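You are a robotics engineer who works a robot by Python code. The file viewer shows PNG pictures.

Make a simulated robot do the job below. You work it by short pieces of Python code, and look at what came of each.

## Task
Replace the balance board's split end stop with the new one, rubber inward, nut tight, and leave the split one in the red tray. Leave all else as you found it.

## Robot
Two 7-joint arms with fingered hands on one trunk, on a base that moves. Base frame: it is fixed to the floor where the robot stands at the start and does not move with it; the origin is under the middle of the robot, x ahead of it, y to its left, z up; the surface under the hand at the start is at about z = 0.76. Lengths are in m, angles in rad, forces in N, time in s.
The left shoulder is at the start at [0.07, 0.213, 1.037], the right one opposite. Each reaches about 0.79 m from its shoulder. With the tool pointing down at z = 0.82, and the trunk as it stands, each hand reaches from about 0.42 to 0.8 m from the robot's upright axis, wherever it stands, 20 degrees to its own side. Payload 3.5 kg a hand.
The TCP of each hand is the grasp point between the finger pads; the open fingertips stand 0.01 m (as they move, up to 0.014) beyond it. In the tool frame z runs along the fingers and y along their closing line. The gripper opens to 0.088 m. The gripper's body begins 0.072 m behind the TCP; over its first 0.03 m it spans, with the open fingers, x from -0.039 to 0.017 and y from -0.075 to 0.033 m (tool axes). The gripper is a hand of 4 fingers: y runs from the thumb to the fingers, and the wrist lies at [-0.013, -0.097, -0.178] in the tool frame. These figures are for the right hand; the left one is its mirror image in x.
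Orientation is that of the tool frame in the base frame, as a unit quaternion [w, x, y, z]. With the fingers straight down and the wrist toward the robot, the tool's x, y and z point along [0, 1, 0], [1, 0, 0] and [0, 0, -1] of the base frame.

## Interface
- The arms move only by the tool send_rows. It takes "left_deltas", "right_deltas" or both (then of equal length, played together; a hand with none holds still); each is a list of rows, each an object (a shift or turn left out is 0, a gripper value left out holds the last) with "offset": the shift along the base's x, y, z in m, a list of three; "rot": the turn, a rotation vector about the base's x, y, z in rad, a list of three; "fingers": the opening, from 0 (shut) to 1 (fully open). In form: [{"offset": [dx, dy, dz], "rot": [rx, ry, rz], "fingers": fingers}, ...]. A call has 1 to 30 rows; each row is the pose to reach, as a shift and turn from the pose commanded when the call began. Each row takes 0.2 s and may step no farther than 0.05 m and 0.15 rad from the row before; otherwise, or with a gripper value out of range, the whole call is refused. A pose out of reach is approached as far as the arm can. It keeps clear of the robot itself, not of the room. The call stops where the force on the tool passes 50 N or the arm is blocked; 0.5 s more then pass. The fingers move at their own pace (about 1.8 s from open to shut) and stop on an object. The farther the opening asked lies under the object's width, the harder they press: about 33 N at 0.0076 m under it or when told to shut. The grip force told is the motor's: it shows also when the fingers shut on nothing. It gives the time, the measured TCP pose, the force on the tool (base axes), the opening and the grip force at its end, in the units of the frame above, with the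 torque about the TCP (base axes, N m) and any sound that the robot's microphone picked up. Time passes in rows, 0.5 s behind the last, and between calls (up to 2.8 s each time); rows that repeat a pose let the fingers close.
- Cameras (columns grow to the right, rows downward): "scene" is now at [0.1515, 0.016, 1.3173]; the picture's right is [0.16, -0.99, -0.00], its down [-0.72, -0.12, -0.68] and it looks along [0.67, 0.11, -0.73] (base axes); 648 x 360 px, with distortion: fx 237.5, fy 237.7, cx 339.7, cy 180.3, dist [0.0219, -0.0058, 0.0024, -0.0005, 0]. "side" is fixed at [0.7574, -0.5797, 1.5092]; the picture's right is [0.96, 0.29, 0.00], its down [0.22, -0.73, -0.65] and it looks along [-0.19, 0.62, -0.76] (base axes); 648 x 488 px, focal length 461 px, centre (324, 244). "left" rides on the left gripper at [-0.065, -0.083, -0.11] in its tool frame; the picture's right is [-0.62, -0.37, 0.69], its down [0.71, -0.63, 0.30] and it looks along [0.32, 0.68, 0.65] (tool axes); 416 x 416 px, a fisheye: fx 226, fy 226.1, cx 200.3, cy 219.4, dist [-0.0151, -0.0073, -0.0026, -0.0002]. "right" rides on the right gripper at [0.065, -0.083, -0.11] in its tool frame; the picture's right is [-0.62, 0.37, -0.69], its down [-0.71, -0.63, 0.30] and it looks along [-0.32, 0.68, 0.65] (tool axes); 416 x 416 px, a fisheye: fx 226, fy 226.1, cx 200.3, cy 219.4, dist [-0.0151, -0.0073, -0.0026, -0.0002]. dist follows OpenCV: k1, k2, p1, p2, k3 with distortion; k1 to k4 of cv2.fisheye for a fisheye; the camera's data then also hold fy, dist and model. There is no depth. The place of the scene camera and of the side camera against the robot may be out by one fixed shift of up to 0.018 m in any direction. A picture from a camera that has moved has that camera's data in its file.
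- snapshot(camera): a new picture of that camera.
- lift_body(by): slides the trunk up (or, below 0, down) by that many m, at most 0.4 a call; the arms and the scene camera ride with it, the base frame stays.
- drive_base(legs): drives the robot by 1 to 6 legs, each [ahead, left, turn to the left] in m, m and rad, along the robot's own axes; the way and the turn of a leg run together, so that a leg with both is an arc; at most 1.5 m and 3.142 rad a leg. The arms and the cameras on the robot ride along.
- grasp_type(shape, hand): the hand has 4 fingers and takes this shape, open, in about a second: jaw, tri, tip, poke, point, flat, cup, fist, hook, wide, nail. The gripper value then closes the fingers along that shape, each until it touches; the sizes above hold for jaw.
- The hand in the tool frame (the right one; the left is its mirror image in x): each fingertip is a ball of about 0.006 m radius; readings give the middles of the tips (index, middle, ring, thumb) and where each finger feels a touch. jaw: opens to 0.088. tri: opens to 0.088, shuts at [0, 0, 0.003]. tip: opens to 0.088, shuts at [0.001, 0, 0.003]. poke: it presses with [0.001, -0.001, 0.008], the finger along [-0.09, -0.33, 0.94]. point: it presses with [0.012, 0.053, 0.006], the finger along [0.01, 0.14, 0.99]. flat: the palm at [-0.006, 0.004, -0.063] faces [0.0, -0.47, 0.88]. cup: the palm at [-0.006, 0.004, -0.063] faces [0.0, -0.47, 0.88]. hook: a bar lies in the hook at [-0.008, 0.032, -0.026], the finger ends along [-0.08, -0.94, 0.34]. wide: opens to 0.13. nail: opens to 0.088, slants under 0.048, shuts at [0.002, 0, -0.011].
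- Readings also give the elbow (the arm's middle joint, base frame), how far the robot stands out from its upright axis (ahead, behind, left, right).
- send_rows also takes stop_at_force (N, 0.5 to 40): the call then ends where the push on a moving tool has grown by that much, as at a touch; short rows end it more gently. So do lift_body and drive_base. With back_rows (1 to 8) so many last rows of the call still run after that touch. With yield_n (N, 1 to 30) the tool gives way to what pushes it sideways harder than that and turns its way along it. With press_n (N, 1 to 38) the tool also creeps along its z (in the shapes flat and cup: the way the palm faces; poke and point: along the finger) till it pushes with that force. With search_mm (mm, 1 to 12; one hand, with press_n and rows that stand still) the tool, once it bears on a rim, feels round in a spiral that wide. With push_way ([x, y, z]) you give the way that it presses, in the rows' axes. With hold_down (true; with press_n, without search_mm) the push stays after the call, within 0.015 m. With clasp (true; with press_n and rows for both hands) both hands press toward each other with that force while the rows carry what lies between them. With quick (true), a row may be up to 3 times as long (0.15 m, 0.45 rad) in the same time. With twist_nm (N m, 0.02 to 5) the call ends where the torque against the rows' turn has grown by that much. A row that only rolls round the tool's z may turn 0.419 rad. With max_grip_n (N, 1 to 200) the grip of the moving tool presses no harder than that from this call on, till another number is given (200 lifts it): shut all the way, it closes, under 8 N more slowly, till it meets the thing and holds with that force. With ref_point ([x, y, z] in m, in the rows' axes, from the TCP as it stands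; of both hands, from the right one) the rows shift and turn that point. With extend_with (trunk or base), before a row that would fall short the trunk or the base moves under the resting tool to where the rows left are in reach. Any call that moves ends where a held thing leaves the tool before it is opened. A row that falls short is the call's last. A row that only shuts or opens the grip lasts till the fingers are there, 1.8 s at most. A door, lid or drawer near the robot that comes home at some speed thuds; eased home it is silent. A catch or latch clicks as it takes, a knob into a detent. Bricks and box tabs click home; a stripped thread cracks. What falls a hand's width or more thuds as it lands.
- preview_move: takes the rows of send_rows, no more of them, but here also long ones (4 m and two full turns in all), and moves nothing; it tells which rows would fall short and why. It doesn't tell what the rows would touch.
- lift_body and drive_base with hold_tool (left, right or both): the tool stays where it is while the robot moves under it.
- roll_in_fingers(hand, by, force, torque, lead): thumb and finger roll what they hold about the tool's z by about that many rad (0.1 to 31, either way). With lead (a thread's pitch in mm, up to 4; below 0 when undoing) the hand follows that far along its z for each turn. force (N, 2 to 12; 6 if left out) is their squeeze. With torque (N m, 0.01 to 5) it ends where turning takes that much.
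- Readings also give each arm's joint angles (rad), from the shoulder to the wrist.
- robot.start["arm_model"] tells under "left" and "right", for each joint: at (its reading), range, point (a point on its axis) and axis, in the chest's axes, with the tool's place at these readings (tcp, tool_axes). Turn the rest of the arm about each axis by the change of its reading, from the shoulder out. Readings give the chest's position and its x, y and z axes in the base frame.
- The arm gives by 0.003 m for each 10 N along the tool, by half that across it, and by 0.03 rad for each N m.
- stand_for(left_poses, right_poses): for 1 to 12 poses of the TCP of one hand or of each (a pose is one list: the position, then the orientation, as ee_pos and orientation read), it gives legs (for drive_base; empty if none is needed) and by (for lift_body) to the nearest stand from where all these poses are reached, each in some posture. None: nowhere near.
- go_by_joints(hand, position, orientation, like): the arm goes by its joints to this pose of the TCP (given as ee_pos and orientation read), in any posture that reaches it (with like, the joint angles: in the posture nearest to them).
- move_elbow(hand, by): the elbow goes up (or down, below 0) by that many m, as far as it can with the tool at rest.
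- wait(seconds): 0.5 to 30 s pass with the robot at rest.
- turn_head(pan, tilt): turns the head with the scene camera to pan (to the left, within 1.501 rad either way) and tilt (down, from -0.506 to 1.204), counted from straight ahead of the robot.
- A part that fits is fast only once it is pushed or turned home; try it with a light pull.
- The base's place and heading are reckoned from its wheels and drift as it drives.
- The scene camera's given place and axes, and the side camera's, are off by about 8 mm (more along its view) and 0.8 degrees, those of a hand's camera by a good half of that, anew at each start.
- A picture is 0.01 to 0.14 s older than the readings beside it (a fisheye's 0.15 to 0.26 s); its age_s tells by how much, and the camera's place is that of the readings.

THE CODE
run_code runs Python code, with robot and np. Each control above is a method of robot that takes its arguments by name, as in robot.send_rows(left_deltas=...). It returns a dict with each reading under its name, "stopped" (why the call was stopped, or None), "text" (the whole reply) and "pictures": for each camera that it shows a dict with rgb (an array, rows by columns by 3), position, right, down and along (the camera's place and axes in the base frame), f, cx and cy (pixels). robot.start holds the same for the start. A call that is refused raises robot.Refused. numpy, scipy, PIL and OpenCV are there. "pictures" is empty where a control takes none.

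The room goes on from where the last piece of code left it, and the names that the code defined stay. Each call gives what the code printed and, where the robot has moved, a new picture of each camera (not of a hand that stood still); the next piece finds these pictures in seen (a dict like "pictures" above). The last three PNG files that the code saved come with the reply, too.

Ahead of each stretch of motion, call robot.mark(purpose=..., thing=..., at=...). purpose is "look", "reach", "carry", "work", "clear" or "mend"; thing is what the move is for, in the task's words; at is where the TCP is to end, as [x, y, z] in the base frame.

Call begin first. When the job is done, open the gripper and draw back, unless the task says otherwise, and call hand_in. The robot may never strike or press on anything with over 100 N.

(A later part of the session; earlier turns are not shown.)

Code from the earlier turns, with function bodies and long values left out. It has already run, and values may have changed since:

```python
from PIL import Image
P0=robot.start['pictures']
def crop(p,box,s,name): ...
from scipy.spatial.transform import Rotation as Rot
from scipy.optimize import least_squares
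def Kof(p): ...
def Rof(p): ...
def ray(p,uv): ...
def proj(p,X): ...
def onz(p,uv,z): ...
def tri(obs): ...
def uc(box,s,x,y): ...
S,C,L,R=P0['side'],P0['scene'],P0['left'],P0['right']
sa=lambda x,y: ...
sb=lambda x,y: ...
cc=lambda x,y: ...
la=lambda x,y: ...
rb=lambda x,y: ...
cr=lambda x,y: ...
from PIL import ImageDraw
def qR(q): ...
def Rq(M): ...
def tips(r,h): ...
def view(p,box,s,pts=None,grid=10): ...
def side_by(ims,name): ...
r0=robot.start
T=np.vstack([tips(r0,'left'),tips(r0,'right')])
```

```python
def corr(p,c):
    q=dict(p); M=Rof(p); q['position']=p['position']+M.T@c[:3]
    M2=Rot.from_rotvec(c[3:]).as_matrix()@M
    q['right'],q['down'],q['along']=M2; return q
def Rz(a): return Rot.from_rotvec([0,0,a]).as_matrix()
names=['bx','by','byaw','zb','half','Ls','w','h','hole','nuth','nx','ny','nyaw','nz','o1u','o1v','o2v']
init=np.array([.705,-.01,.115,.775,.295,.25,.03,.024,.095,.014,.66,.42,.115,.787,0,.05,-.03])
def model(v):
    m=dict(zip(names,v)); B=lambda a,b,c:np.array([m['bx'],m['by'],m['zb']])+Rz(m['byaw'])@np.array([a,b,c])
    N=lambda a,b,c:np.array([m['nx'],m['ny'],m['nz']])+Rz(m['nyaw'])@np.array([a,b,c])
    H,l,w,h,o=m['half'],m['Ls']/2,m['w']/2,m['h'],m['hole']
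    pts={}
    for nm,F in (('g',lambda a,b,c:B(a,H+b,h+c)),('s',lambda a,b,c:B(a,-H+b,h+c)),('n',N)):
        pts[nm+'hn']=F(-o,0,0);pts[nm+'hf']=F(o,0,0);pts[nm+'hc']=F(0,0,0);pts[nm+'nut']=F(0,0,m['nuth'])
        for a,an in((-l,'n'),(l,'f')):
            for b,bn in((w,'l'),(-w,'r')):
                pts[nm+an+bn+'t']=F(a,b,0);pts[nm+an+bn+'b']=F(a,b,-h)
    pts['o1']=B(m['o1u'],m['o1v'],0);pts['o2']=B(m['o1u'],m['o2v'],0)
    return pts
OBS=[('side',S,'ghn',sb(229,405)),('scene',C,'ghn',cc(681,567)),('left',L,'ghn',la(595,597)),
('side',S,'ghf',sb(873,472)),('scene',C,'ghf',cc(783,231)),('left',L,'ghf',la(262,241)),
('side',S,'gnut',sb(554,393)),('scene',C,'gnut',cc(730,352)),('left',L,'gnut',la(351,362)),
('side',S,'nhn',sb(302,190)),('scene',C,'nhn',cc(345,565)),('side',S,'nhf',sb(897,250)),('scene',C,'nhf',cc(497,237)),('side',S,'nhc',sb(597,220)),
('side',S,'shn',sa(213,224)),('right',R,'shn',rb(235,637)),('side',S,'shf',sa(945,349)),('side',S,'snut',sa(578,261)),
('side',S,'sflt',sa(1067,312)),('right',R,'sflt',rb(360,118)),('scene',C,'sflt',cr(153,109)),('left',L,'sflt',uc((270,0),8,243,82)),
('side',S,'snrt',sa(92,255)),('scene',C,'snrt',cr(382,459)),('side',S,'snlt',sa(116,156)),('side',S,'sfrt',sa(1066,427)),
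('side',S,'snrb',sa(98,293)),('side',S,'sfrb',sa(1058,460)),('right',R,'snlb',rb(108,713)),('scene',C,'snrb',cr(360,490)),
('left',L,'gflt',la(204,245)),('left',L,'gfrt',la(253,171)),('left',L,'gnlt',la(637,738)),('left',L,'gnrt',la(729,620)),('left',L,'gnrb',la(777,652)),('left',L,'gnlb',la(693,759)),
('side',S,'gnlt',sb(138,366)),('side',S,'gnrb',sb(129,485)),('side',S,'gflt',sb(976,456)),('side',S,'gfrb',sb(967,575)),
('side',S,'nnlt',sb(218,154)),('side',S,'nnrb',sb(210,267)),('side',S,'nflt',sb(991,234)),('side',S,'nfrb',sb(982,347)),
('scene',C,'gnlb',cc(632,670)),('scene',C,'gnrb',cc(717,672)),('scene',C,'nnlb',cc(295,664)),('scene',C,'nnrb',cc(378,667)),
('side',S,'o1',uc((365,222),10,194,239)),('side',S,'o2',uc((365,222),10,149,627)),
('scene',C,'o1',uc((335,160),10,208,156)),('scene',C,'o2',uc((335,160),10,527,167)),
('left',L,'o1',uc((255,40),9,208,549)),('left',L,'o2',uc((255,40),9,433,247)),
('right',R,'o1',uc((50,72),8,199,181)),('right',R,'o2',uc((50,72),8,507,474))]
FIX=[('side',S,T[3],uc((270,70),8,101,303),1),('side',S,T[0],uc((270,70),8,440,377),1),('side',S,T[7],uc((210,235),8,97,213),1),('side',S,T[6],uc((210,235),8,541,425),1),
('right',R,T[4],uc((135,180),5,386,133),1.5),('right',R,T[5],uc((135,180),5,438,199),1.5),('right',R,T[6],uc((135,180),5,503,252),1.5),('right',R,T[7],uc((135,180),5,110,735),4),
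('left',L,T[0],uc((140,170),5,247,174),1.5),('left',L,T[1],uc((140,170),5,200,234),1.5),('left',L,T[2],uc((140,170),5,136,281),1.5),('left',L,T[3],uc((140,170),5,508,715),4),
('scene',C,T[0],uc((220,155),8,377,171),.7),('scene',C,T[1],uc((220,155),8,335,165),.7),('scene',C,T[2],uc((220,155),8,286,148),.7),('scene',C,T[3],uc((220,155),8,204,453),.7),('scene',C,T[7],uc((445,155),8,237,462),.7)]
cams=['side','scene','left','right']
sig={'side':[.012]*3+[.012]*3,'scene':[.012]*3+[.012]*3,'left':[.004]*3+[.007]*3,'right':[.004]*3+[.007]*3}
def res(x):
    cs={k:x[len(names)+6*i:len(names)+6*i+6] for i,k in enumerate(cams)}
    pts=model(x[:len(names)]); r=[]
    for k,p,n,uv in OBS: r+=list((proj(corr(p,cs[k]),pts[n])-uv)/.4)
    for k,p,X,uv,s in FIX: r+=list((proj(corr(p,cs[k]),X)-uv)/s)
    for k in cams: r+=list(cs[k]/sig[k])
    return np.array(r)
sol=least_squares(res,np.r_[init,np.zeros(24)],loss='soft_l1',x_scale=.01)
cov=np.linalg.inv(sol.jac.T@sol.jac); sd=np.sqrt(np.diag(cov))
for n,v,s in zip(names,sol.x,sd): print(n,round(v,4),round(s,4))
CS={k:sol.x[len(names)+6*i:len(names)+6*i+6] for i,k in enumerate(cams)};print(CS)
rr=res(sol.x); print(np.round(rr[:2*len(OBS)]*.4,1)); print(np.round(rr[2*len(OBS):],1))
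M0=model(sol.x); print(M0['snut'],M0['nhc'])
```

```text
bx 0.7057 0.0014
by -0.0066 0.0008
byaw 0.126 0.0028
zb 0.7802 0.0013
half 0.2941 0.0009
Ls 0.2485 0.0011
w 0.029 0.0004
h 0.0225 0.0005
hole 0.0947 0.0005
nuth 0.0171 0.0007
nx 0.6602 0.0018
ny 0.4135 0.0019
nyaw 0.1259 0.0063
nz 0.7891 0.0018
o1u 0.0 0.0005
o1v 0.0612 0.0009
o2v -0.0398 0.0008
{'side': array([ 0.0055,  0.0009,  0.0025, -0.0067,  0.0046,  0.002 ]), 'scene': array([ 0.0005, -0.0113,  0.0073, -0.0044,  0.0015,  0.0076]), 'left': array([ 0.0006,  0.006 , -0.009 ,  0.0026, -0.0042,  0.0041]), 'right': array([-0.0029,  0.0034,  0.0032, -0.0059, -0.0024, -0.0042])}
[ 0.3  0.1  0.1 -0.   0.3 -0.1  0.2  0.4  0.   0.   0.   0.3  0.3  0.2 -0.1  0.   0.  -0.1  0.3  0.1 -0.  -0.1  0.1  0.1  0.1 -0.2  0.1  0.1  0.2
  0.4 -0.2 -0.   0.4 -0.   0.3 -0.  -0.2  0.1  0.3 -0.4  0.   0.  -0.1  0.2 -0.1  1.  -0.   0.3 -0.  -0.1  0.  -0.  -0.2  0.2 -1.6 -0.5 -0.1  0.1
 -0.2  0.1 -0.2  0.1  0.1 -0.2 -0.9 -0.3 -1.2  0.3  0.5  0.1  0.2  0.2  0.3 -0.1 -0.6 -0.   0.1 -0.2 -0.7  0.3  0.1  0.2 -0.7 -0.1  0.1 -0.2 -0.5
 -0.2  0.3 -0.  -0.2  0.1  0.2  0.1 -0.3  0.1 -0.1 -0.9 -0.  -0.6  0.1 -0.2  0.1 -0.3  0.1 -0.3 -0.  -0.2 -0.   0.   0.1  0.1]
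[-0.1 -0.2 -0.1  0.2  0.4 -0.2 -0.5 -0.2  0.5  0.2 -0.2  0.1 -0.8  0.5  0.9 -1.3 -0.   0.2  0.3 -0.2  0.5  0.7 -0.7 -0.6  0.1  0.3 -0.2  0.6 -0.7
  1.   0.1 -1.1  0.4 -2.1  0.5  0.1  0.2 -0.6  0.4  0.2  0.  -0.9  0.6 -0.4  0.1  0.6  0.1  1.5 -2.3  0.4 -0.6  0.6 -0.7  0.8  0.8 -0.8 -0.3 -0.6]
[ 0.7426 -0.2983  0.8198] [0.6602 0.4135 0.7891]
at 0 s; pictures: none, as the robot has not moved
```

```python
Sc,Cc,Lc,Rc=[corr(p,CS[k]) for k,p in zip(cams,(S,C,L,R))]
print('table corner',tri([(Sc,sb(74,68)),(Cc,cc(3,805))]))
print('grey tray near right rim',tri([(Sc,sb(110,283)),(Cc,cc(480,700))]))
print('grey far right rim',tri([(Sc,sb(1085,385)),(Cc,cc(650,178))]))
print('grey far left rim',tri([(Sc,sb(1075,190)),(Cc,cc(428,172))]))
print('grey near left rim',tri([(Sc,sb(152,101)),(Cc,cc(162,692))]))
print('red near left',tri([(Rc,rb(512,1062)),(Cc,cr(832,556))]))
print('red near right',tri([(Rc,rb(660,1130)),(Cc,cr(1095,548))]))
for z in (.775,.785):
    print([onz(Cc,cr(*q),z) for q in [(665,335),(832,556),(1095,548),(885,313)]])
print('table edge',[onz(Cc,q,.762) for q in [(300,225),(450,231),(600,239)]])
print('feet',[onz(Cc,q,0) for q in [(265,294),(502,306),(150,262)]])
def down(yaw):  # tool y along (cos yaw, sin yaw), fingers down
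    y=np.array([np.cos(yaw),np.sin(yaw),0]);z=np.array([0,0,-1.]);return np.array([np.cross(y,z),y,z]).T
YB=.126
def pose(p,yaw): return list(p)+Rq(down(yaw))
print(robot.stand_for(left_poses=[pose([.66,.4155,.778],YB-np.pi/2),pose([.66,.4155,.86],YB-np.pi/2)]))
print(robot.stand_for(left_poses=[pose([.7426,-.296,.79],YB-np.pi/2),pose([.7426,-.296,.86],YB-np.pi/2)],right_poses=[pose([.7426,-.298,.79],YB+np.pi/2),pose([.7426,-.298,.86],YB+np.pi/2),pose([.78,-.62,.775],YB+np.pi/2),pose([.7426,-.298,.815],0.5)]))
Image.fromarray(C['rgb']).resize((1620,900),Image.BICUBIC).save('a.png')
```

```text
table corner (array([0.4652, 0.4845, 0.762 ]), [array([ 0., -0.]), array([0., 0.])])
grey tray near right rim (array([0.5189, 0.3302, 0.7901]), [array([-0.9,  1.3]), array([-0.8, -1.1])])
grey far right rim (array([0.8181, 0.3837, 0.7798]), [array([-0.5,  0.8]), array([-0.3, -0.5])])
grey far left rim (array([0.8044, 0.4849, 0.7797]), [array([-0.3,  0.6]), array([-0.3, -0.4])])
grey near left rim (array([0.5046, 0.4396, 0.7852]), [array([-0.1,  0.2]), array([-0.1, -0.2])])
red near left (array([ 0.6279, -0.5337,  0.7695]), [array([ 0.5, -0.2]), array([-0.2,  0.4])])
red near right (array([ 0.6376, -0.6311,  0.7864]), [array([ 0.6, -0.4]), array([-0.3,  0.6])])
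[array([ 0.756 , -0.5104,  0.775 ]), array([ 0.6246, -0.5293,  0.775 ]), array([ 0.6501, -0.647 ,  0.775 ]), array([ 0.7925, -0.628 ,  0.775 ])]
[array([ 0.7451, -0.5007,  0.785 ]), array([ 0.6162, -0.5193,  0.785 ]), array([ 0.6412, -0.6348,  0.785 ]), array([ 0.781 , -0.6161,  0.785 ])]
table edge [array([0.4996, 0.1818, 0.762 ]), array([ 0.5499, -0.2196,  0.762 ]), array([ 0.5939, -0.5982,  0.762 ])]
feet [array([0.5224, 0.4684, 0.    ]), array([ 0.6722, -0.736 ,  0.    ]), array([0.5828, 1.1769, 0.    ])]
{'stopped': None, 'text': 'legs: [[0.15, 0.15, 0.0]]\nby: 0.0', 'legs': [[0.15, 0.15, 0.0]], 'by': 0.0, 'pictures': {}}
{'stopped': None, 'text': 'legs: [[0.375, -0.225, 0.0]]\nby: 0.0', 'legs': [[0.375, -0.225, 0.0]], 'by': 0.0, 'pictures': {}}
at 0 s; pictures: scene, side, a.png
```

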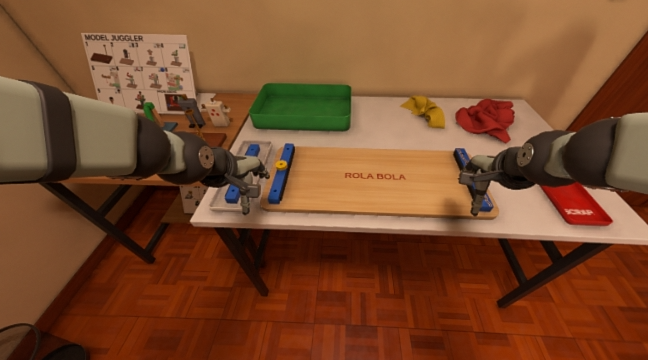

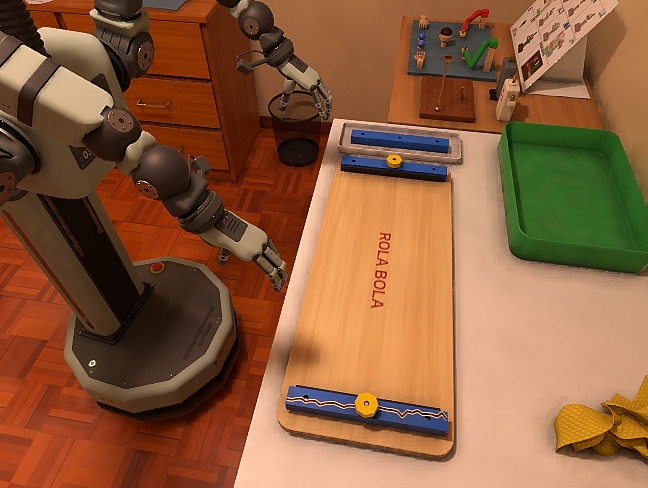

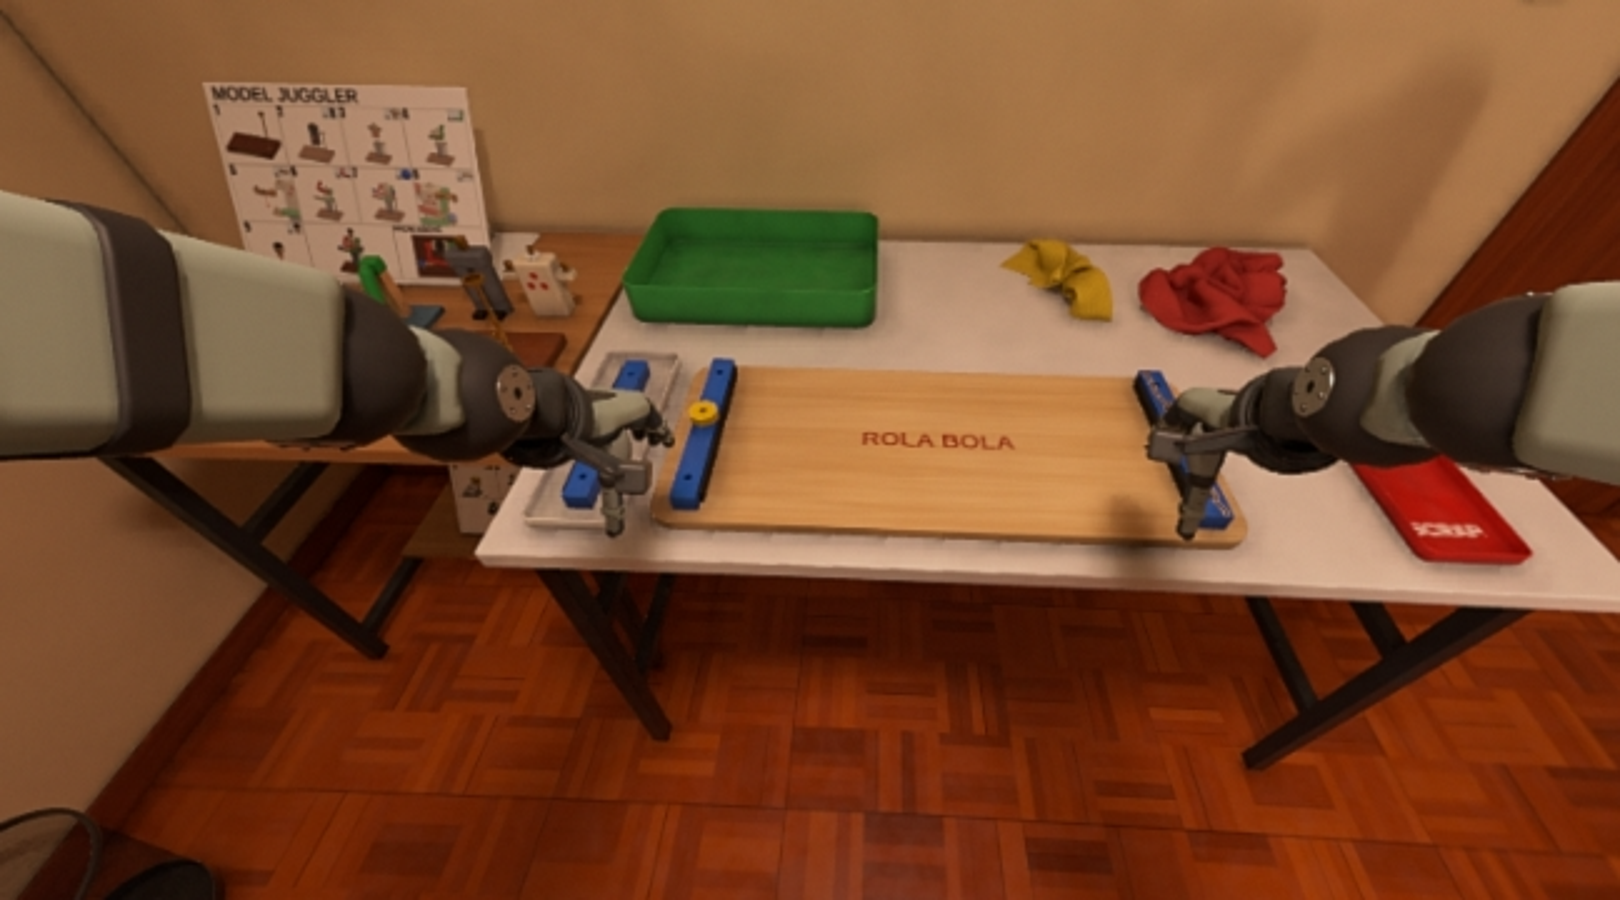

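```python
AM=robot.start['arm_model']
def fk(h,q,full=False):
    a=AM[h];M=np.eye(3);t=np.zeros(3);ps=[]
    for i in range(7):
        p=np.array(a['point'][i]);ax=np.array(a['axis'][i]);ax=ax/np.linalg.norm(ax)
        ps.append(M@p+t)
        Ri=Rot.from_rotvec(ax*(q[i]-a['at'][i])).as_matrix()
        t=M@(p-Ri@p)+t;M=M@Ri
    o=(M@np.array(a['tcp'])+t,M@np.array(a['tool_axes']).T)
    return o+(np.array(ps),) if full else o
rng=np.random.default_rng(0)
def ik(h,p,M,base,zc=1.0366,q0=None,n=1):
    Rb=Rz(base[2]);pc=Rb.T@(np.array(p)-[base[0],base[1],zc]);Mc=Rb.T@M
    rg=np.array(AM[h]['range']);mid=rg.mean(1);hw=(rg[:,1]-rg[:,0])/2
    best=None
    for i in range(n):
        s=np.array(AM[h]['at'] if q0 is None else q0) if i==0 else mid+hw*rng.uniform(-.8,.8,7)
        s=np.clip(s,rg[:,0]+1e-3,rg[:,1]-1e-3)
        def f(q):
            a,b=fk(h,q);return np.r_[(a-pc)*100,Rot.from_matrix(b@Mc.T).as_rotvec()*30,.1*((q-mid)/hw)**3]
        o=least_squares(f,s,bounds=(rg[:,0],rg[:,1]))
        if best is None or o.cost<best.cost:best=o
    q=best.x;a,b,ps=fk(h,q,True)
    return q,round(np.linalg.norm(a-pc),4),round(float(np.min(np.minimum(q-rg[:,0],rg[:,1]-q))),2),Rb@ps[3]+[base[0],base[1],zc]
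for base in [(.15,.15,0),(.13,.2,.126),(.12,.15,.2),(.1,.1,.3)]:
    print(base,ik('left',[.66,.4155,.778],down(YB-np.pi/2),base))
for base in [(.25,-.33,.126),(.25,-.4,.126),(.28,-.36,.126),(.25,-.3,0)]:
  for zc in (1.0366,1.12):
    print(base,zc)
    print('  L',ik('left',[.7426,-.296,.79],down(YB-np.pi/2),base,zc))
    print('  R',ik('right',[.7426,-.296,.79],down(YB+np.pi/2),base,zc))
    print('  Rt',ik('right',[.79,-.56,.78],down(YB+np.pi/2),base,zc))
    print('  Rn',ik('right',[.7426,-.296,.815],down(.6),base,zc))
```

```text
(0.15, 0.15, 0) (array([ 2.1332,  0.4828, -0.0664,  1.4314, -0.5962, -0.7605, -1.4824]), np.float64(0.0), 0.83, array([0.4528, 0.5014, 1.1521]))
(0.13, 0.2, 0.126) (array([ 1.988 ,  0.3387,  0.3009,  1.271 , -0.3323, -0.8187, -1.4983]), np.float64(0.0), 0.74, array([0.4247, 0.5424, 1.1264]))
(0.12, 0.15, 0.2) (array([ 1.8503,  0.2899,  0.301 ,  0.969 , -0.4898, -1.0021, -1.4068]), np.float64(0.0), 0.69, array([0.4046, 0.5024, 1.0899]))
(0.1, 0.1, 0.3) (array([ 1.512 ,  0.0864,  0.6298,  0.1992, -0.0012, -1.4758, -1.8137]), np.float64(0.0028), 0.16, array([0.3795, 0.418 , 0.9971]))
(0.25, -0.33, 0.126) 1.0366
  L (array([ 1.8766,  0.2723,  0.9781,  1.5036,  0.3954, -0.4686, -1.6412]), np.float64(0.0), 0.67, array([ 0.5626, -0.0193,  1.1099]))
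  R (array([ 1.9492,  0.3899,  0.8526,  1.5876,  0.3103, -0.5114, -1.6769]), np.float64(0.0), 0.79, array([ 0.6211, -0.5906,  1.1237]))
  Rt (array([ 2.0872,  0.5294, -0.0722,  1.3064, -0.658 , -0.9241, -1.5522]), np.float64(0.0), 0.81, array([ 0.5952, -0.6531,  1.1376]))
  Rn (array([ 2.0343,  0.3752,  1.0292,  1.9482,  0.7643,  0.2896, -0.5253]), np.float64(0.0), 0.57, array([ 0.6123, -0.5847,  1.151 ]))
(0.25, -0.33, 0.126) 1.12
  L (array([ 1.7068,  0.2142,  0.8892,  1.4002,  0.2845, -0.4021, -1.7111]), np.float64(0.0), 0.62, array([ 0.5754, -0.0333,  1.1429]))
  R (array([ 1.7958,  0.3034,  0.7115,  1.4874,  0.1263, -0.4421, -1.6989]), np.float64(0.0), 0.7, array([ 0.6349, -0.5668,  1.1637]))
  Rt (array([ 1.8289,  0.5381,  0.0149,  1.167 , -0.651 , -0.8506, -1.6165]), np.float64(0.0), 0.82, array([ 0.613 , -0.6509,  1.1577]))
  Rn (array([ 1.7881,  0.3714,  1.0088,  1.8687,  0.6701,  0.467 , -0.6712]), np.float64(0.0), 0.64, array([ 0.6323, -0.5814,  1.1671]))
(0.25, -0.4, 0.126) 1.0366
  L (array([ 1.9645,  0.3922,  0.8009,  1.5572,  0.2661, -0.5541, -1.6808]), np.float64(0.0), 0.79, array([ 0.5428, -0.0542,  1.1268]))
  R (array([ 1.8558,  0.2236,  0.9942,  1.4305,  0.4077, -0.4917, -1.6416]), np.float64(0.0), 0.63, array([ 0.6321, -0.6086,  1.1049]))
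  Rt (array([ 2.1   ,  0.4219,  0.0232,  1.4021, -0.5613, -0.8098, -1.5192]), np.float64(0.0), 0.82, array([ 0.6036, -0.6912,  1.1486]))
  Rn (array([ 1.9845,  0.1542,  1.0999,  1.7629,  0.8227,  0.2558, -0.4449]), np.float64(0.0), 0.56, array([ 0.6195, -0.588 ,  1.1444]))
(0.25, -0.4, 0.126) 1.12
  L (array([ 1.8069,  0.3041,  0.6612,  1.4549,  0.0766, -0.4842, -1.6913]), np.float64(0.0), 0.71, array([ 0.563 , -0.074 ,  1.1661]))
  R (array([ 1.6809,  0.1706,  0.9189,  1.3238,  0.3131, -0.4278, -1.7179]), np.float64(0.0), 0.57, array([ 0.6395, -0.5932,  1.136 ]))
  Rt (array([ 1.8555,  0.4181,  0.0722,  1.2688, -0.5698, -0.7312, -1.5801]), np.float64(0.0), 0.82, array([ 0.6238, -0.6863,  1.1693]))
  Rn (array([ 1.7156,  0.1659,  1.1197,  1.6801,  0.7804,  0.4487, -0.6058]), np.float64(0.0), 0.57, array([ 0.6381, -0.5889,  1.1511]))
(0.28, -0.36, 0.126) 1.0366
  L (array([ 1.9242,  0.3998,  0.9469,  1.6855,  0.3872, -0.4071, -1.6565]), np.float64(0.0), 0.8, array([ 0.5754, -0.0142,  1.1191]))
  R (array([ 1.9114,  0.3741,  0.9679,  1.6699,  0.3984, -0.3983, -1.6447]), np.float64(0.0), 0.78, array([ 0.6545, -0.6137,  1.1167]))
  Rt (array([ 2.1817,  0.4542, -0.1352,  1.5264, -0.6388, -0.7799, -1.5881]), np.float64(0.0), 0.79, array([ 0.6203, -0.6657,  1.1652]))
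  Rn (array([ 2.0512,  0.2624,  1.0584,  1.9906,  0.8161,  0.3266, -0.369 ]), np.float64(0.0), 0.52, array([ 0.6428, -0.5815,  1.1597]))
(0.28, -0.36, 0.126) 1.12
  L (array([ 1.7777,  0.3153,  0.8005,  1.5879,  0.2111, -0.335 , -1.7045]), np.float64(0.0), 0.72, array([ 0.5937, -0.0335,  1.1604]))
  R (array([ 1.7586,  0.2978,  0.8365,  1.5717,  0.2413, -0.326 , -1.7035]), np.float64(0.0), 0.7, array([ 0.6664, -0.5925,  1.1558]))
  Rt (array([ 1.9285,  0.4728, -0.0565,  1.402 , -0.6231, -0.6928, -1.6624]), np.float64(0.0), 0.84, array([ 0.6439, -0.6656,  1.1856]))
  Rn (array([ 1.7862,  0.2633,  1.039 ,  1.9068,  0.753 ,  0.5267, -0.5208]), np.float64(0.0), 0.61, array([ 0.6656, -0.5791,  1.1689]))
(0.25, -0.3, 0) 1.0366
  L (array([ 1.8996,  0.3853,  0.968 ,  1.6178,  0.406 , -0.3672, -1.5814]), np.float64(0.0), 0.79, array([0.5897, 0.0015, 1.1134]))
  R (array([ 1.9248,  0.2762,  0.8609,  1.4842,  0.2905, -0.6058, -1.7204]), np.float64(0.0), 0.68, array([ 0.5955, -0.5725,  1.1204]))
  Rt (array([ 1.9467,  0.4705,  0.1021,  1.0894, -0.6461, -1.065 , -1.5254]), np.float64(0.0), 0.82, array([ 0.5736, -0.6442,  1.1079]))
  Rn (array([ 1.9874,  0.3282,  1.0819,  1.8804,  0.737 ,  0.2451, -0.6484]), np.float64(0.0), 0.63, array([ 0.5855, -0.5841,  1.1415]))
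(0.25, -0.3, 0) 1.12
  L (array([ 1.744 ,  0.3141,  0.8465,  1.5195,  0.2492, -0.2988, -1.6362]), np.float64(0.0), 0.72, array([ 0.6036, -0.0167,  1.1518]))
  R (array([ 1.7552,  0.209 ,  0.7606,  1.3788,  0.1658, -0.5383, -1.7662]), np.float64(0.0), 0.61, array([ 0.6089, -0.5548,  1.1541]))
  Rt (array([ 1.6931,  0.4588,  0.1713,  0.9218, -0.6448, -1.0137, -1.5827]), np.float64(0.0), 0.82, array([ 0.5855, -0.6394,  1.1253]))
  Rn (array([ 1.7424,  0.3258,  1.0673,  1.8019,  0.6506,  0.4128, -0.804 ]), np.float64(0.0), 0.71, array([ 0.603 , -0.5836,  1.1564]))
at 0 s; pictures: none, as the robot has not moved
```

```python
ang=np.linspace(0,2*np.pi,40)
fp=np.vstack([np.c_[c[0]+.3*np.cos(ang),c[1]+.3*np.sin(ang),0*ang] for c in [(.14,.16),(.26,-.36)]])
side_by([view(Sc,(0,0,648,488),1,fp),view(Cc,(0,0,648,360),1,fp)],'a.png')
side_by([view(Sc,(400,20,540,135),5),view(Cc,(130,80,250,170),6)],'b.png')
print(onz(Sc,(441,112),.775),onz(Sc,(0,487),0),onz(Sc,(200,487),0),onz(Cc,(450,359),0))
```

```text
[0.7469 0.5796 0.775 ] [-0.2619 -0.529   0.    ] [ 0.3066 -0.3558  0.    ] [ 0.4038 -0.444   0.    ]
at 0 s; pictures: a.png, b.png
```

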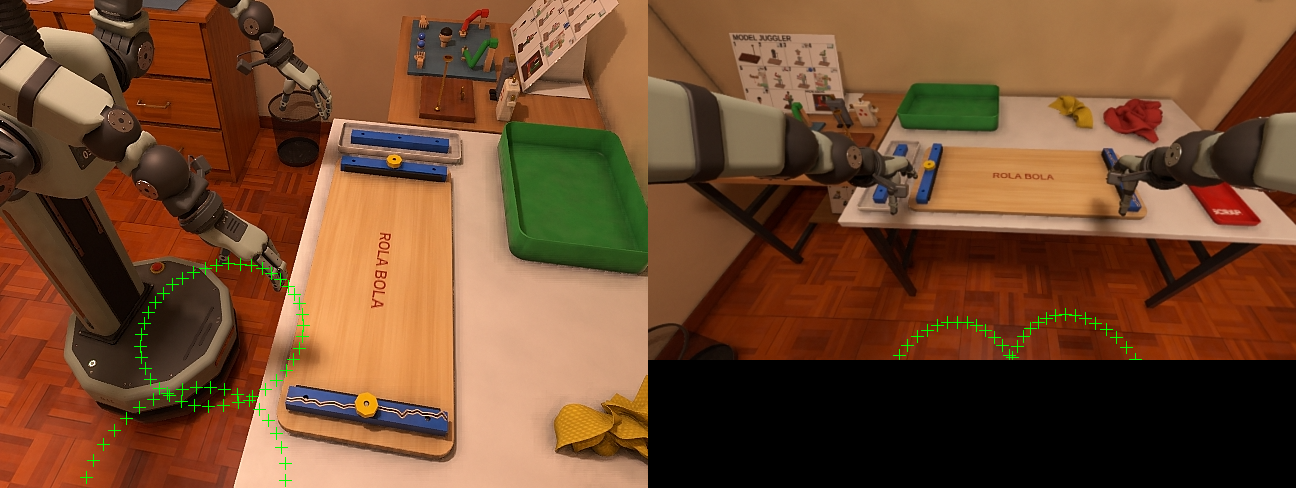

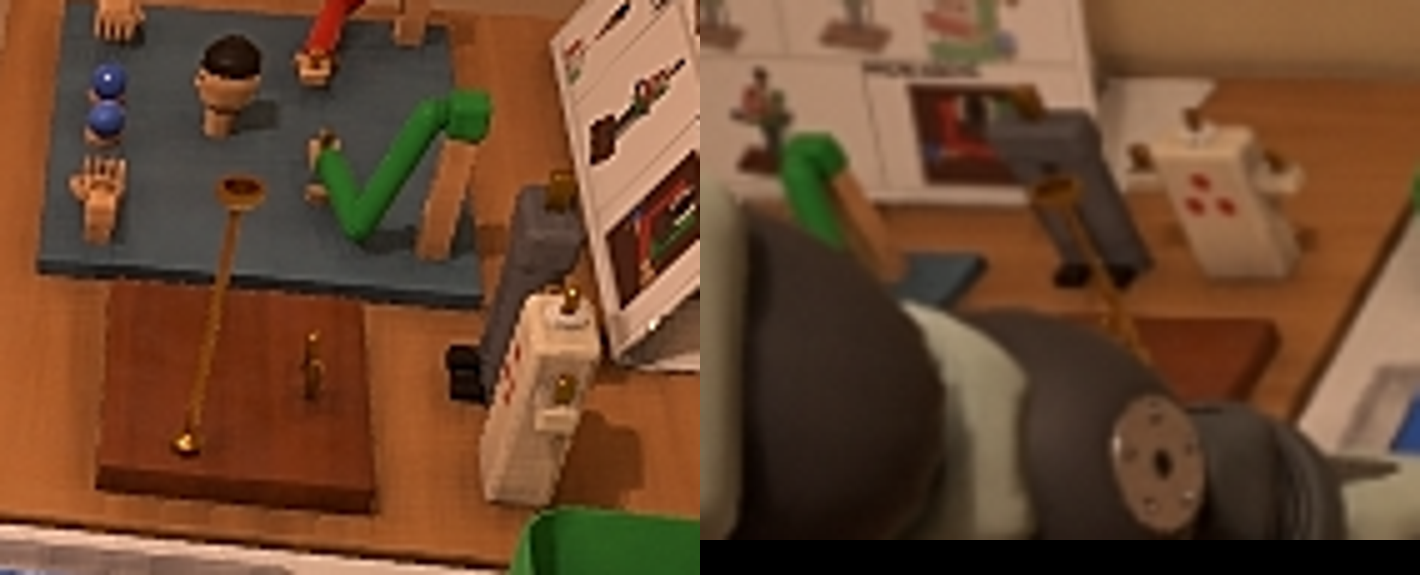

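```python
print(tri([(Sc,uc((400,20),5,240,188)),(Cc,uc((130,80),6,355,188))]))
robot.mark(purpose='reach',thing='new end stop',at=[.660,.4155,.782])
r=robot.drive_base(legs=[[.146,.153,.128]])
print(r['text'])
```

```text
(array([0.7339, 0.5776, 0.9325]), [array([ 0., -0.]), array([0., 0.])])
time_s: 2.2
left_ee_pos: [0.5626, 0.4627, 0.934]
left_orientation: [-0.001, 0.662, 0.75, -0.001]
left_contact_force: [0.2, 0.2, 0.1]
left_wrist_torque: [0.0, 0.0, 0.01]
left_gripper_width: 0.0875
left_grip_force: 0.1
left_shape: jaw
left_fingertips: [[-0.0054, 0.049, 0.002], [0.0081, 0.0494, 0.0028], [0.0231, 0.0499, -0.0001], [0.0, -0.0504, 0.0001]]
left_joint angles: [2.946, 0.077, -0.155, 2.248, -0.065, -0.051, -0.157]
left_elbow: [0.26, 0.4177, 1.3212]
right_ee_pos: [0.6808, 0.0304, 0.9458]
right_orientation: [-0.001, 0.662, 0.749, -0.001]
right_contact_force: [0.6, 0.2, -0.1]
right_wrist_torque: [0.01, -0.01, 0.0]
right_gripper_width: 0.0877
right_grip_force: 0.0
right_shape: jaw
right_fingertips: [[0.0056, 0.0492, 0.0013], [-0.0087, 0.0498, 0.0028], [-0.0232, 0.0503, 0.0007], [-0.0007, -0.0492, 0.001]]
right_joint angles: [2.798, 0.105, 0.126, 1.995, 0.166, -0.159, -0.045]
right_elbow: [0.3565, -0.0555, 1.3051]
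trunk travel left (down, up): [-0.6, 0.24]
robot x, y, heading: [0.1326, 0.1564, 0.126]
stands out: [0.591, 0.265, 0.304, 0.293]
chest position: [0.1361, 0.1602, 1.0358]
chest axes: [[0.9924, 0.123, -0.0023], [-0.123, 0.9924, 0.0001], [0.0023, 0.0002, 1.0]]
head pan, tilt: [0.161, 0.817]
at 2 s; pictures: scene, right, left, side
```

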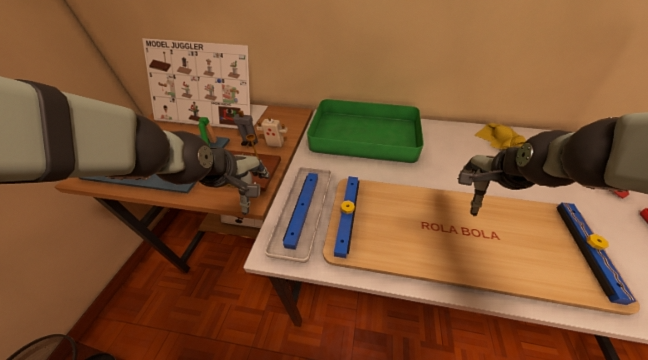

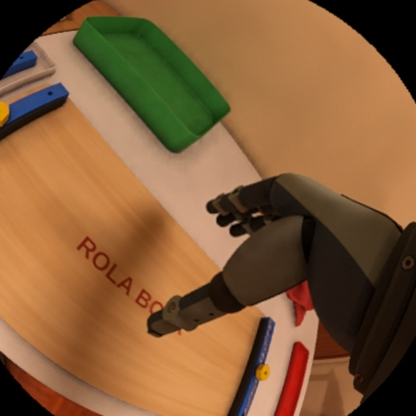

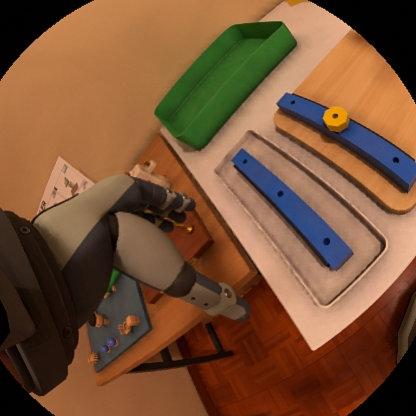

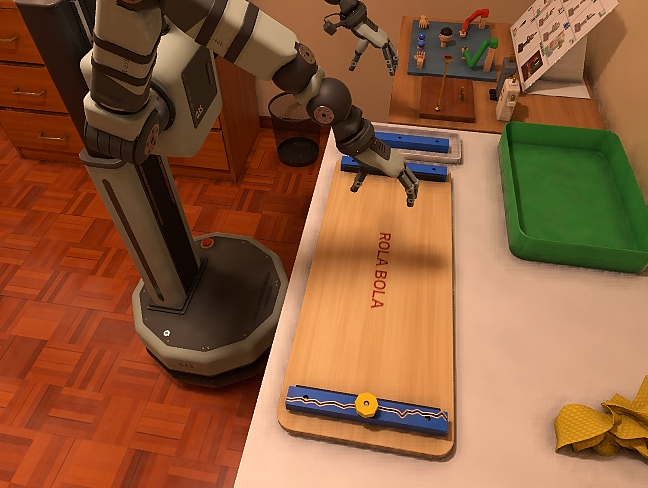

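```python
P1=dict(seen); r1=r
def cc_(P,k): return corr(P[k],CS[k])
pts=np.array([M0[k] for k in M0 if k[0] in 'ng' and k!='nnut'])
view(cc_(P1,'left'),(220,80,416,285),6,pts).save('a.png')
view(cc_(P1,'scene'),(260,160,380,270),9,pts).save('b.png')
pts=np.array([M0[k] for k in M0 if k[0] in 's'])
side_by([view(cc_(P1,'scene'),(545,195,648,315),7,pts),view(cc_(P1,'right'),(220,305,320,416),7,pts)],'c.png')
```

```text
at 2 s; pictures: a.png, b.png, c.png
```

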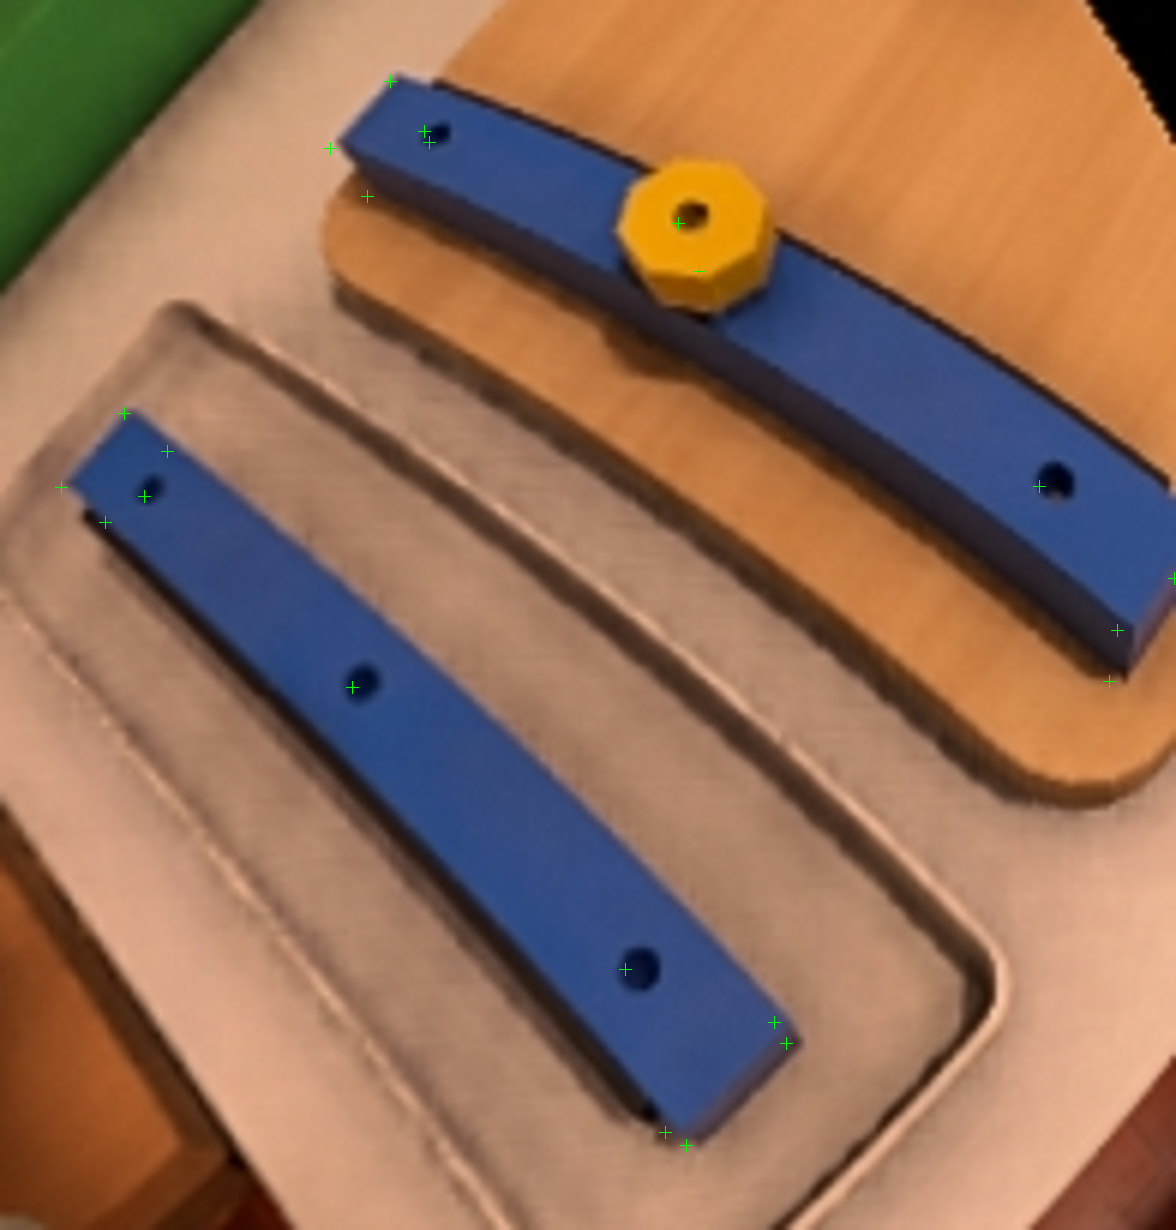

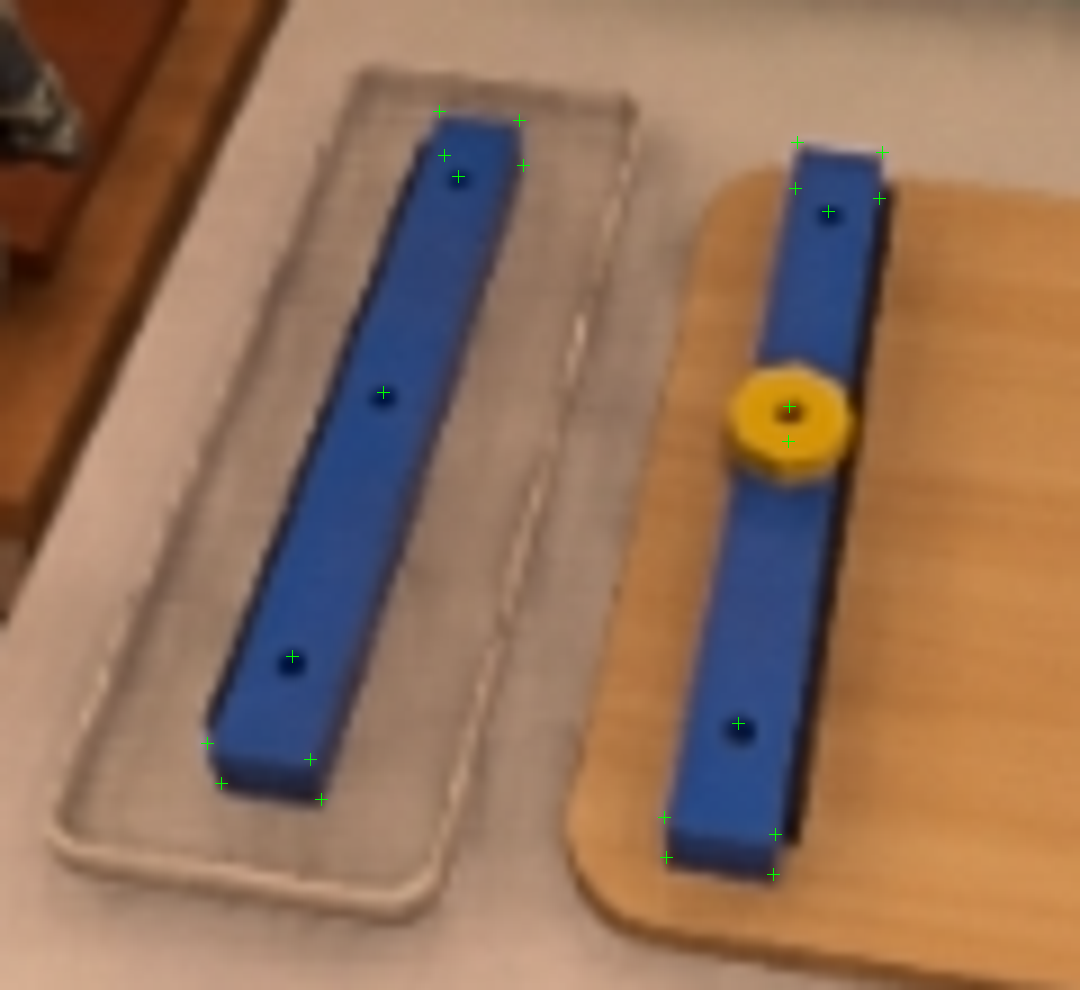

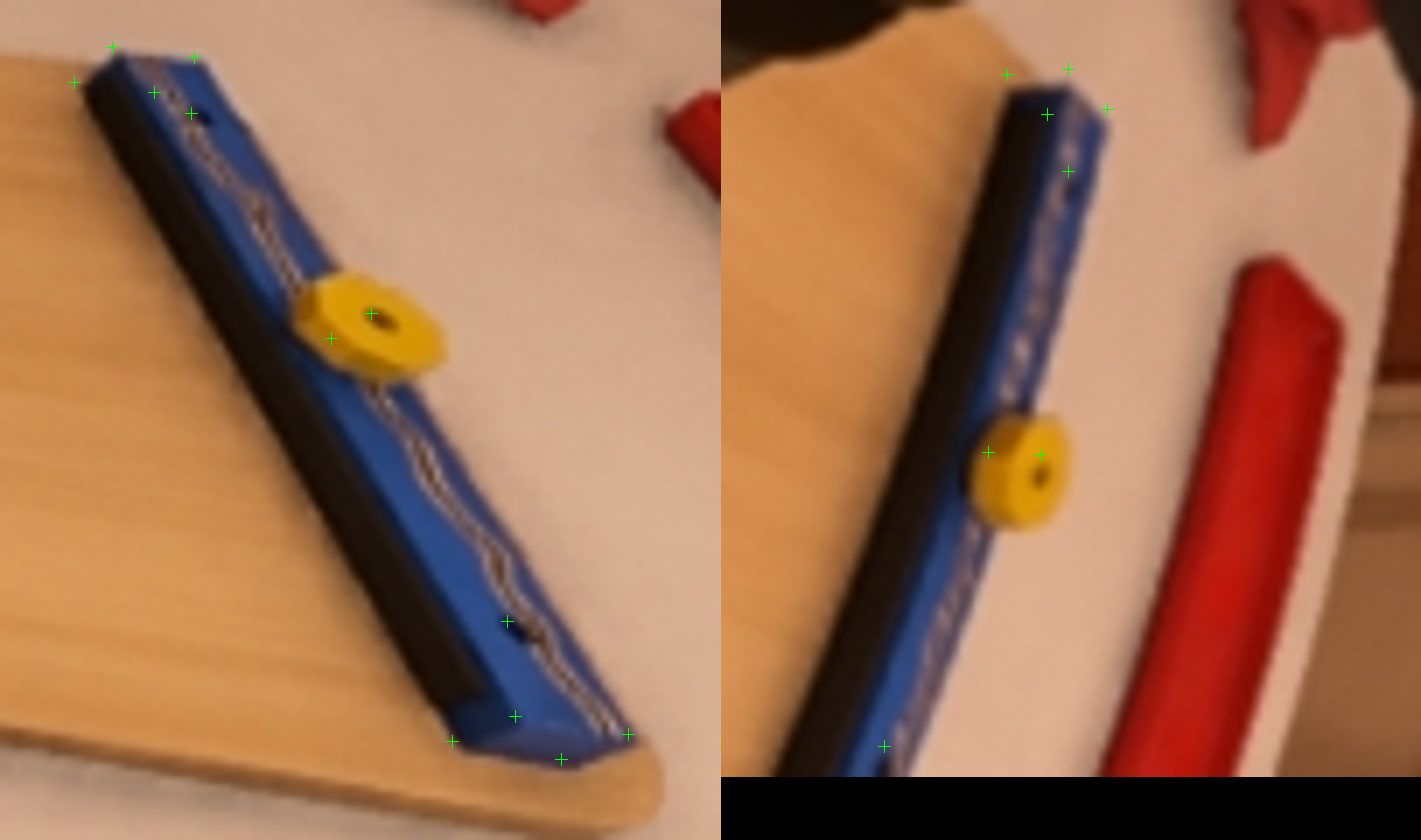

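```python
OB=[(k,p,n,uv,0,.4) for k,p,n,uv in OBS]
FX=[(k,p,X,uv,0,s) for k,p,X,uv,s in FIX]
def add(k,P,box,s,st,d,off=0,sg=.4):
    for n,(x,y) in d.items(): OB.append((k,P[k],n,uc(box,s,x-off,y),st,sg))
add('left',P1,(220,80),6,1,dict(ghf=(436,133),gnut=(691,214),ghn=(1055,481),gflt=(339,143),gfrt=(399,73),gnlt=(1131,624),gnlb=(1125,678),nhf=(151,489),nhc=(362,682),nhn=(639,969),nflt=(68,484),nfrt=(132,406),nnlt=(682,1137),nnrb=(802,1041)))
add('scene',P1,(260,160),9,1,dict(nhf=(459,180),nhc=(384,397),nhn=(292,662),ghf=(830,215),gnut=(790,412),ghn=(739,730)))
add('scene',P1,(545,195),7,1,dict(shf=(201,117),snut=(381,320),shn=(517,631),sflt=(121,51),sfrt=(206,63),snrt=(638,741),snlb=(458,749)))
add('right',P1,(220,305),7,1,dict(snut=(1040,475),shf=(1069,189),sflt=(1069,86),sfrt=(1108,126)),off=721)
STC=[np.zeros(3),np.array([.133,.156,0])]
# stand error e=(dx,dy,dyaw): world point -> the frame the robot reckons in at that stand
def w2s(X,e,st): return (np.array(X)-STC[st])@Rz(e[2]).T+STC[st]+[e[0],e[1],0]
def s2w(X,e,st): return (np.array(X)-STC[st]-[e[0],e[1],0])@Rz(e[2])+STC[st]
def unpack(x):
    n=len(names);cs={k:x[n+6*i:n+6*i+6] for i,k in enumerate(cams)}
    es=[np.zeros(3)]+list(x[n+24:].reshape(-1,3));return cs,es
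def res2(x):
    cs,es=unpack(x);pts=model(x[:len(names)]);r=[];cache={}
    def cp(k,p):
        if id(p) not in cache: cache[id(p)]=corr(p,cs[k])
        return cache[id(p)]
    for k,p,n,uv,st,sg in OB:
        X=pts[n] if k=='side' else w2s(pts[n],es[st],st)
        r+=list((proj(cp(k,p),X)-uv)/sg)
    for k,p,X,uv,st,s in FX:
        X=s2w(X,es[st],st) if k=='side' else X
        r+=list((proj(cp(k,p),X)-uv)/s)
    for k in cams: r+=list(cs[k]/sig[k])
    for e in es[1:]: r+=list(e/[.01,.01,.015])
    return np.array(r)
def solve(x0,show=True):
    global XS,CS,ES,MW,MP
    so=least_squares(res2,x0,loss='soft_l1',x_scale=.01);XS=so.x
    sd=np.sqrt(np.diag(np.linalg.inv(so.jac.T@so.jac)))
    CS,ES=unpack(XS);MW=model(XS[:len(names)]);MP=dict(zip(names,XS))
    if show:
        print({n:(round(float(v),4),round(float(s),4)) for n,v,s in zip(names,XS,sd)});print(CS);print(ES)
        rr=res2(XS)[:2*len(OB)].reshape(-1,2)
        print('big',[(o[0],o[2],o[4],np.round(e*o[5],1)) for o,e in zip(OB,rr) if np.abs(e*o[5]).max()>.8])
solve(np.r_[sol.x,0,0,0])
print(w2s(MW['nhc'],ES[1],1),MP['nyaw']+ES[1][2])
```

```text
{'bx': (0.7052, 0.0012), 'by': (-0.0061, 0.0007), 'byaw': (0.1258, 0.0027), 'zb': (0.7807, 0.0012), 'half': (0.2936, 0.0008), 'Ls': (0.2475, 0.0009), 'w': (0.0292, 0.0003), 'h': (0.0227, 0.0005), 'hole': (0.0945, 0.0004), 'nuth': (0.017, 0.0005), 'nx': (0.6596, 0.0016), 'ny': (0.413, 0.0012), 'nyaw': (0.1244, 0.0036), 'nz': (0.7905, 0.0014), 'o1u': (-0.0, 0.0005), 'o1v': (0.0613, 0.0009), 'o2v': (-0.0397, 0.0008)}
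{'side': array([ 0.0052,  0.0023,  0.0049, -0.0089,  0.0044,  0.0023]), 'scene': array([ 0.0017, -0.0124,  0.0072, -0.0031,  0.003 ,  0.0059]), 'left': array([ 0.0009,  0.0071, -0.0066, -0.0009, -0.0026,  0.0029]), 'right': array([-0.0024,  0.0043,  0.0038, -0.0103, -0.0008, -0.003 ])}
[array([0., 0., 0.]), array([-0.0017,  0.0002, -0.0025])]
big [('side', 'snrt', 0, array([-0.1,  1.1])), ('side', 'sfrb', 0, array([-1.6, -0.3])), ('left', 'gnlt', 0, array([-0.9, -0.2])), ('left', 'gnrt', 0, array([-1.1,  0.1])), ('side', 'o1', 0, array([-0., -1.]))]
[0.6586 0.4119 0.7905] 0.12190804780069878
at 2 s; pictures: none, as the robot has not moved
```

```python
LAST=r1
def cur(h): return np.array(LAST[h+'_ee_pos']),qR(LAST[h+'_orientation'])
CMD={}
def getcmd(h): return CMD.get(h) or cur(h)
from scipy.interpolate import PchipInterpolator, CubicSpline
def mkrows(h,wps,f=None,f0=None,step=.035,rstep=.12,nmin=3,ease=True):
    """wps: list of (pos,M); one flowing path through them"""
    p0,M0_=getcmd(h)
    Pw=np.array([np.zeros(3)]+[np.array(p)-p0 for p,M in wps]);Rw=np.array([np.zeros(3)]+[Rot.from_matrix(M@M0_.T).as_rotvec() for p,M in wps])
    d=np.maximum(np.linalg.norm(np.diff(Pw,axis=0),axis=1)/step,np.linalg.norm(np.diff(Rw,axis=0),axis=1)/rstep)+1e-6
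    s=np.r_[0,np.cumsum(d)];I=PchipInterpolator(s/s[-1],np.c_[Pw,Rw])
    n=max(nmin,int(np.ceil(s[-1])))
    while True:
        t=np.arange(1,n+1)/n
        u=(.5*t+.5*(3*t**2-2*t**3)) if ease else t
        V=I(u);D=np.diff(np.vstack([np.zeros(6),V]),axis=0)
        if np.linalg.norm(D[:,:3],axis=1).max()<=min(.048,step*1.35) and np.linalg.norm(D[:,3:],axis=1).max()<=.146:break
        n+=1
    rows=[{'offset':[float(a) for a in v[:3]],'rot':[float(a) for a in v[3:]]} for v in V]
    if f is not None:
        for i,w in enumerate(rows): w['fingers']=float(f if f0 is None else f0+(f-f0)*min(1,(i+1)/(.7*n)))
    return rows
def brief(r,hs=('left','right')):
    print('t',r['time_s'],'stopped:',r['stopped'])
    for l in r['text'].split('\n'):
        if any(l.startswith(h+'_') for h in hs) or not l.startswith(('left_','right_','time_s','trunk','stands','chest','head','robot x')): print('  ',l)
def send(h,rows,show=True,**kw):
    global LAST
    p0,M=getcmd(h)
    r=robot.send_rows(**{h+'_deltas':rows},**kw);LAST=r
    if r['stopped'] or any(k in kw for k in('press_n','yield_n')): CMD.pop(h,None)
    else: CMD[h]=(p0+np.array(rows[-1].get('offset',[0,0,0])),Rot.from_rotvec(rows[-1].get('rot',[0,0,0])).as_matrix()@M)
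    if show: brief(r,(h,))
    return r
YN=.122
GL=np.array([.6584,.4139,.7835])
rows=mkrows('left',[(GL+[0,0,.045],down(YN-np.pi/2))],f=.6,f0=1.)
print(len(rows),robot.preview_move(left_deltas=rows)['text'])
robot.mark(purpose='reach',thing='new end stop',at=list(GL))
r2=send('left',rows)
```

```text
14 every row is in reach
left fingertips at the last pose, as now bent (base frame): [[0.659, 0.364, 0.826], [0.673, 0.365, 0.825], [0.687, 0.367, 0.828], [0.652, 0.463, 0.826]]
t 5.8 stopped: None
   left_ee_pos: [0.6582, 0.4141, 0.8267]
   left_orientation: [0.001, 0.998, 0.061, -0.001]
   left_contact_force: [-0.1, -0.2, 0.5]
   left_wrist_torque: [-0.01, 0.01, 0.02]
   left_gripper_width: 0.0544
   left_grip_force: 0.0
   left_shape: jaw
   left_fingertips: [[-0.0053, 0.0323, 0.004], [0.0092, 0.0333, 0.0029], [0.0235, 0.0331, 0.0], [-0.0006, -0.0328, 0.0034]]
   left_joint angles: [2.121, 0.316, 0.031, 1.265, -0.716, -0.871, -1.262]
   left_elbow: [0.4194, 0.4994, 1.1568]
   left joints allow a turn about the tool's z of: [2.618, -3.316]
at 6 s; pictures: scene, left, side
```

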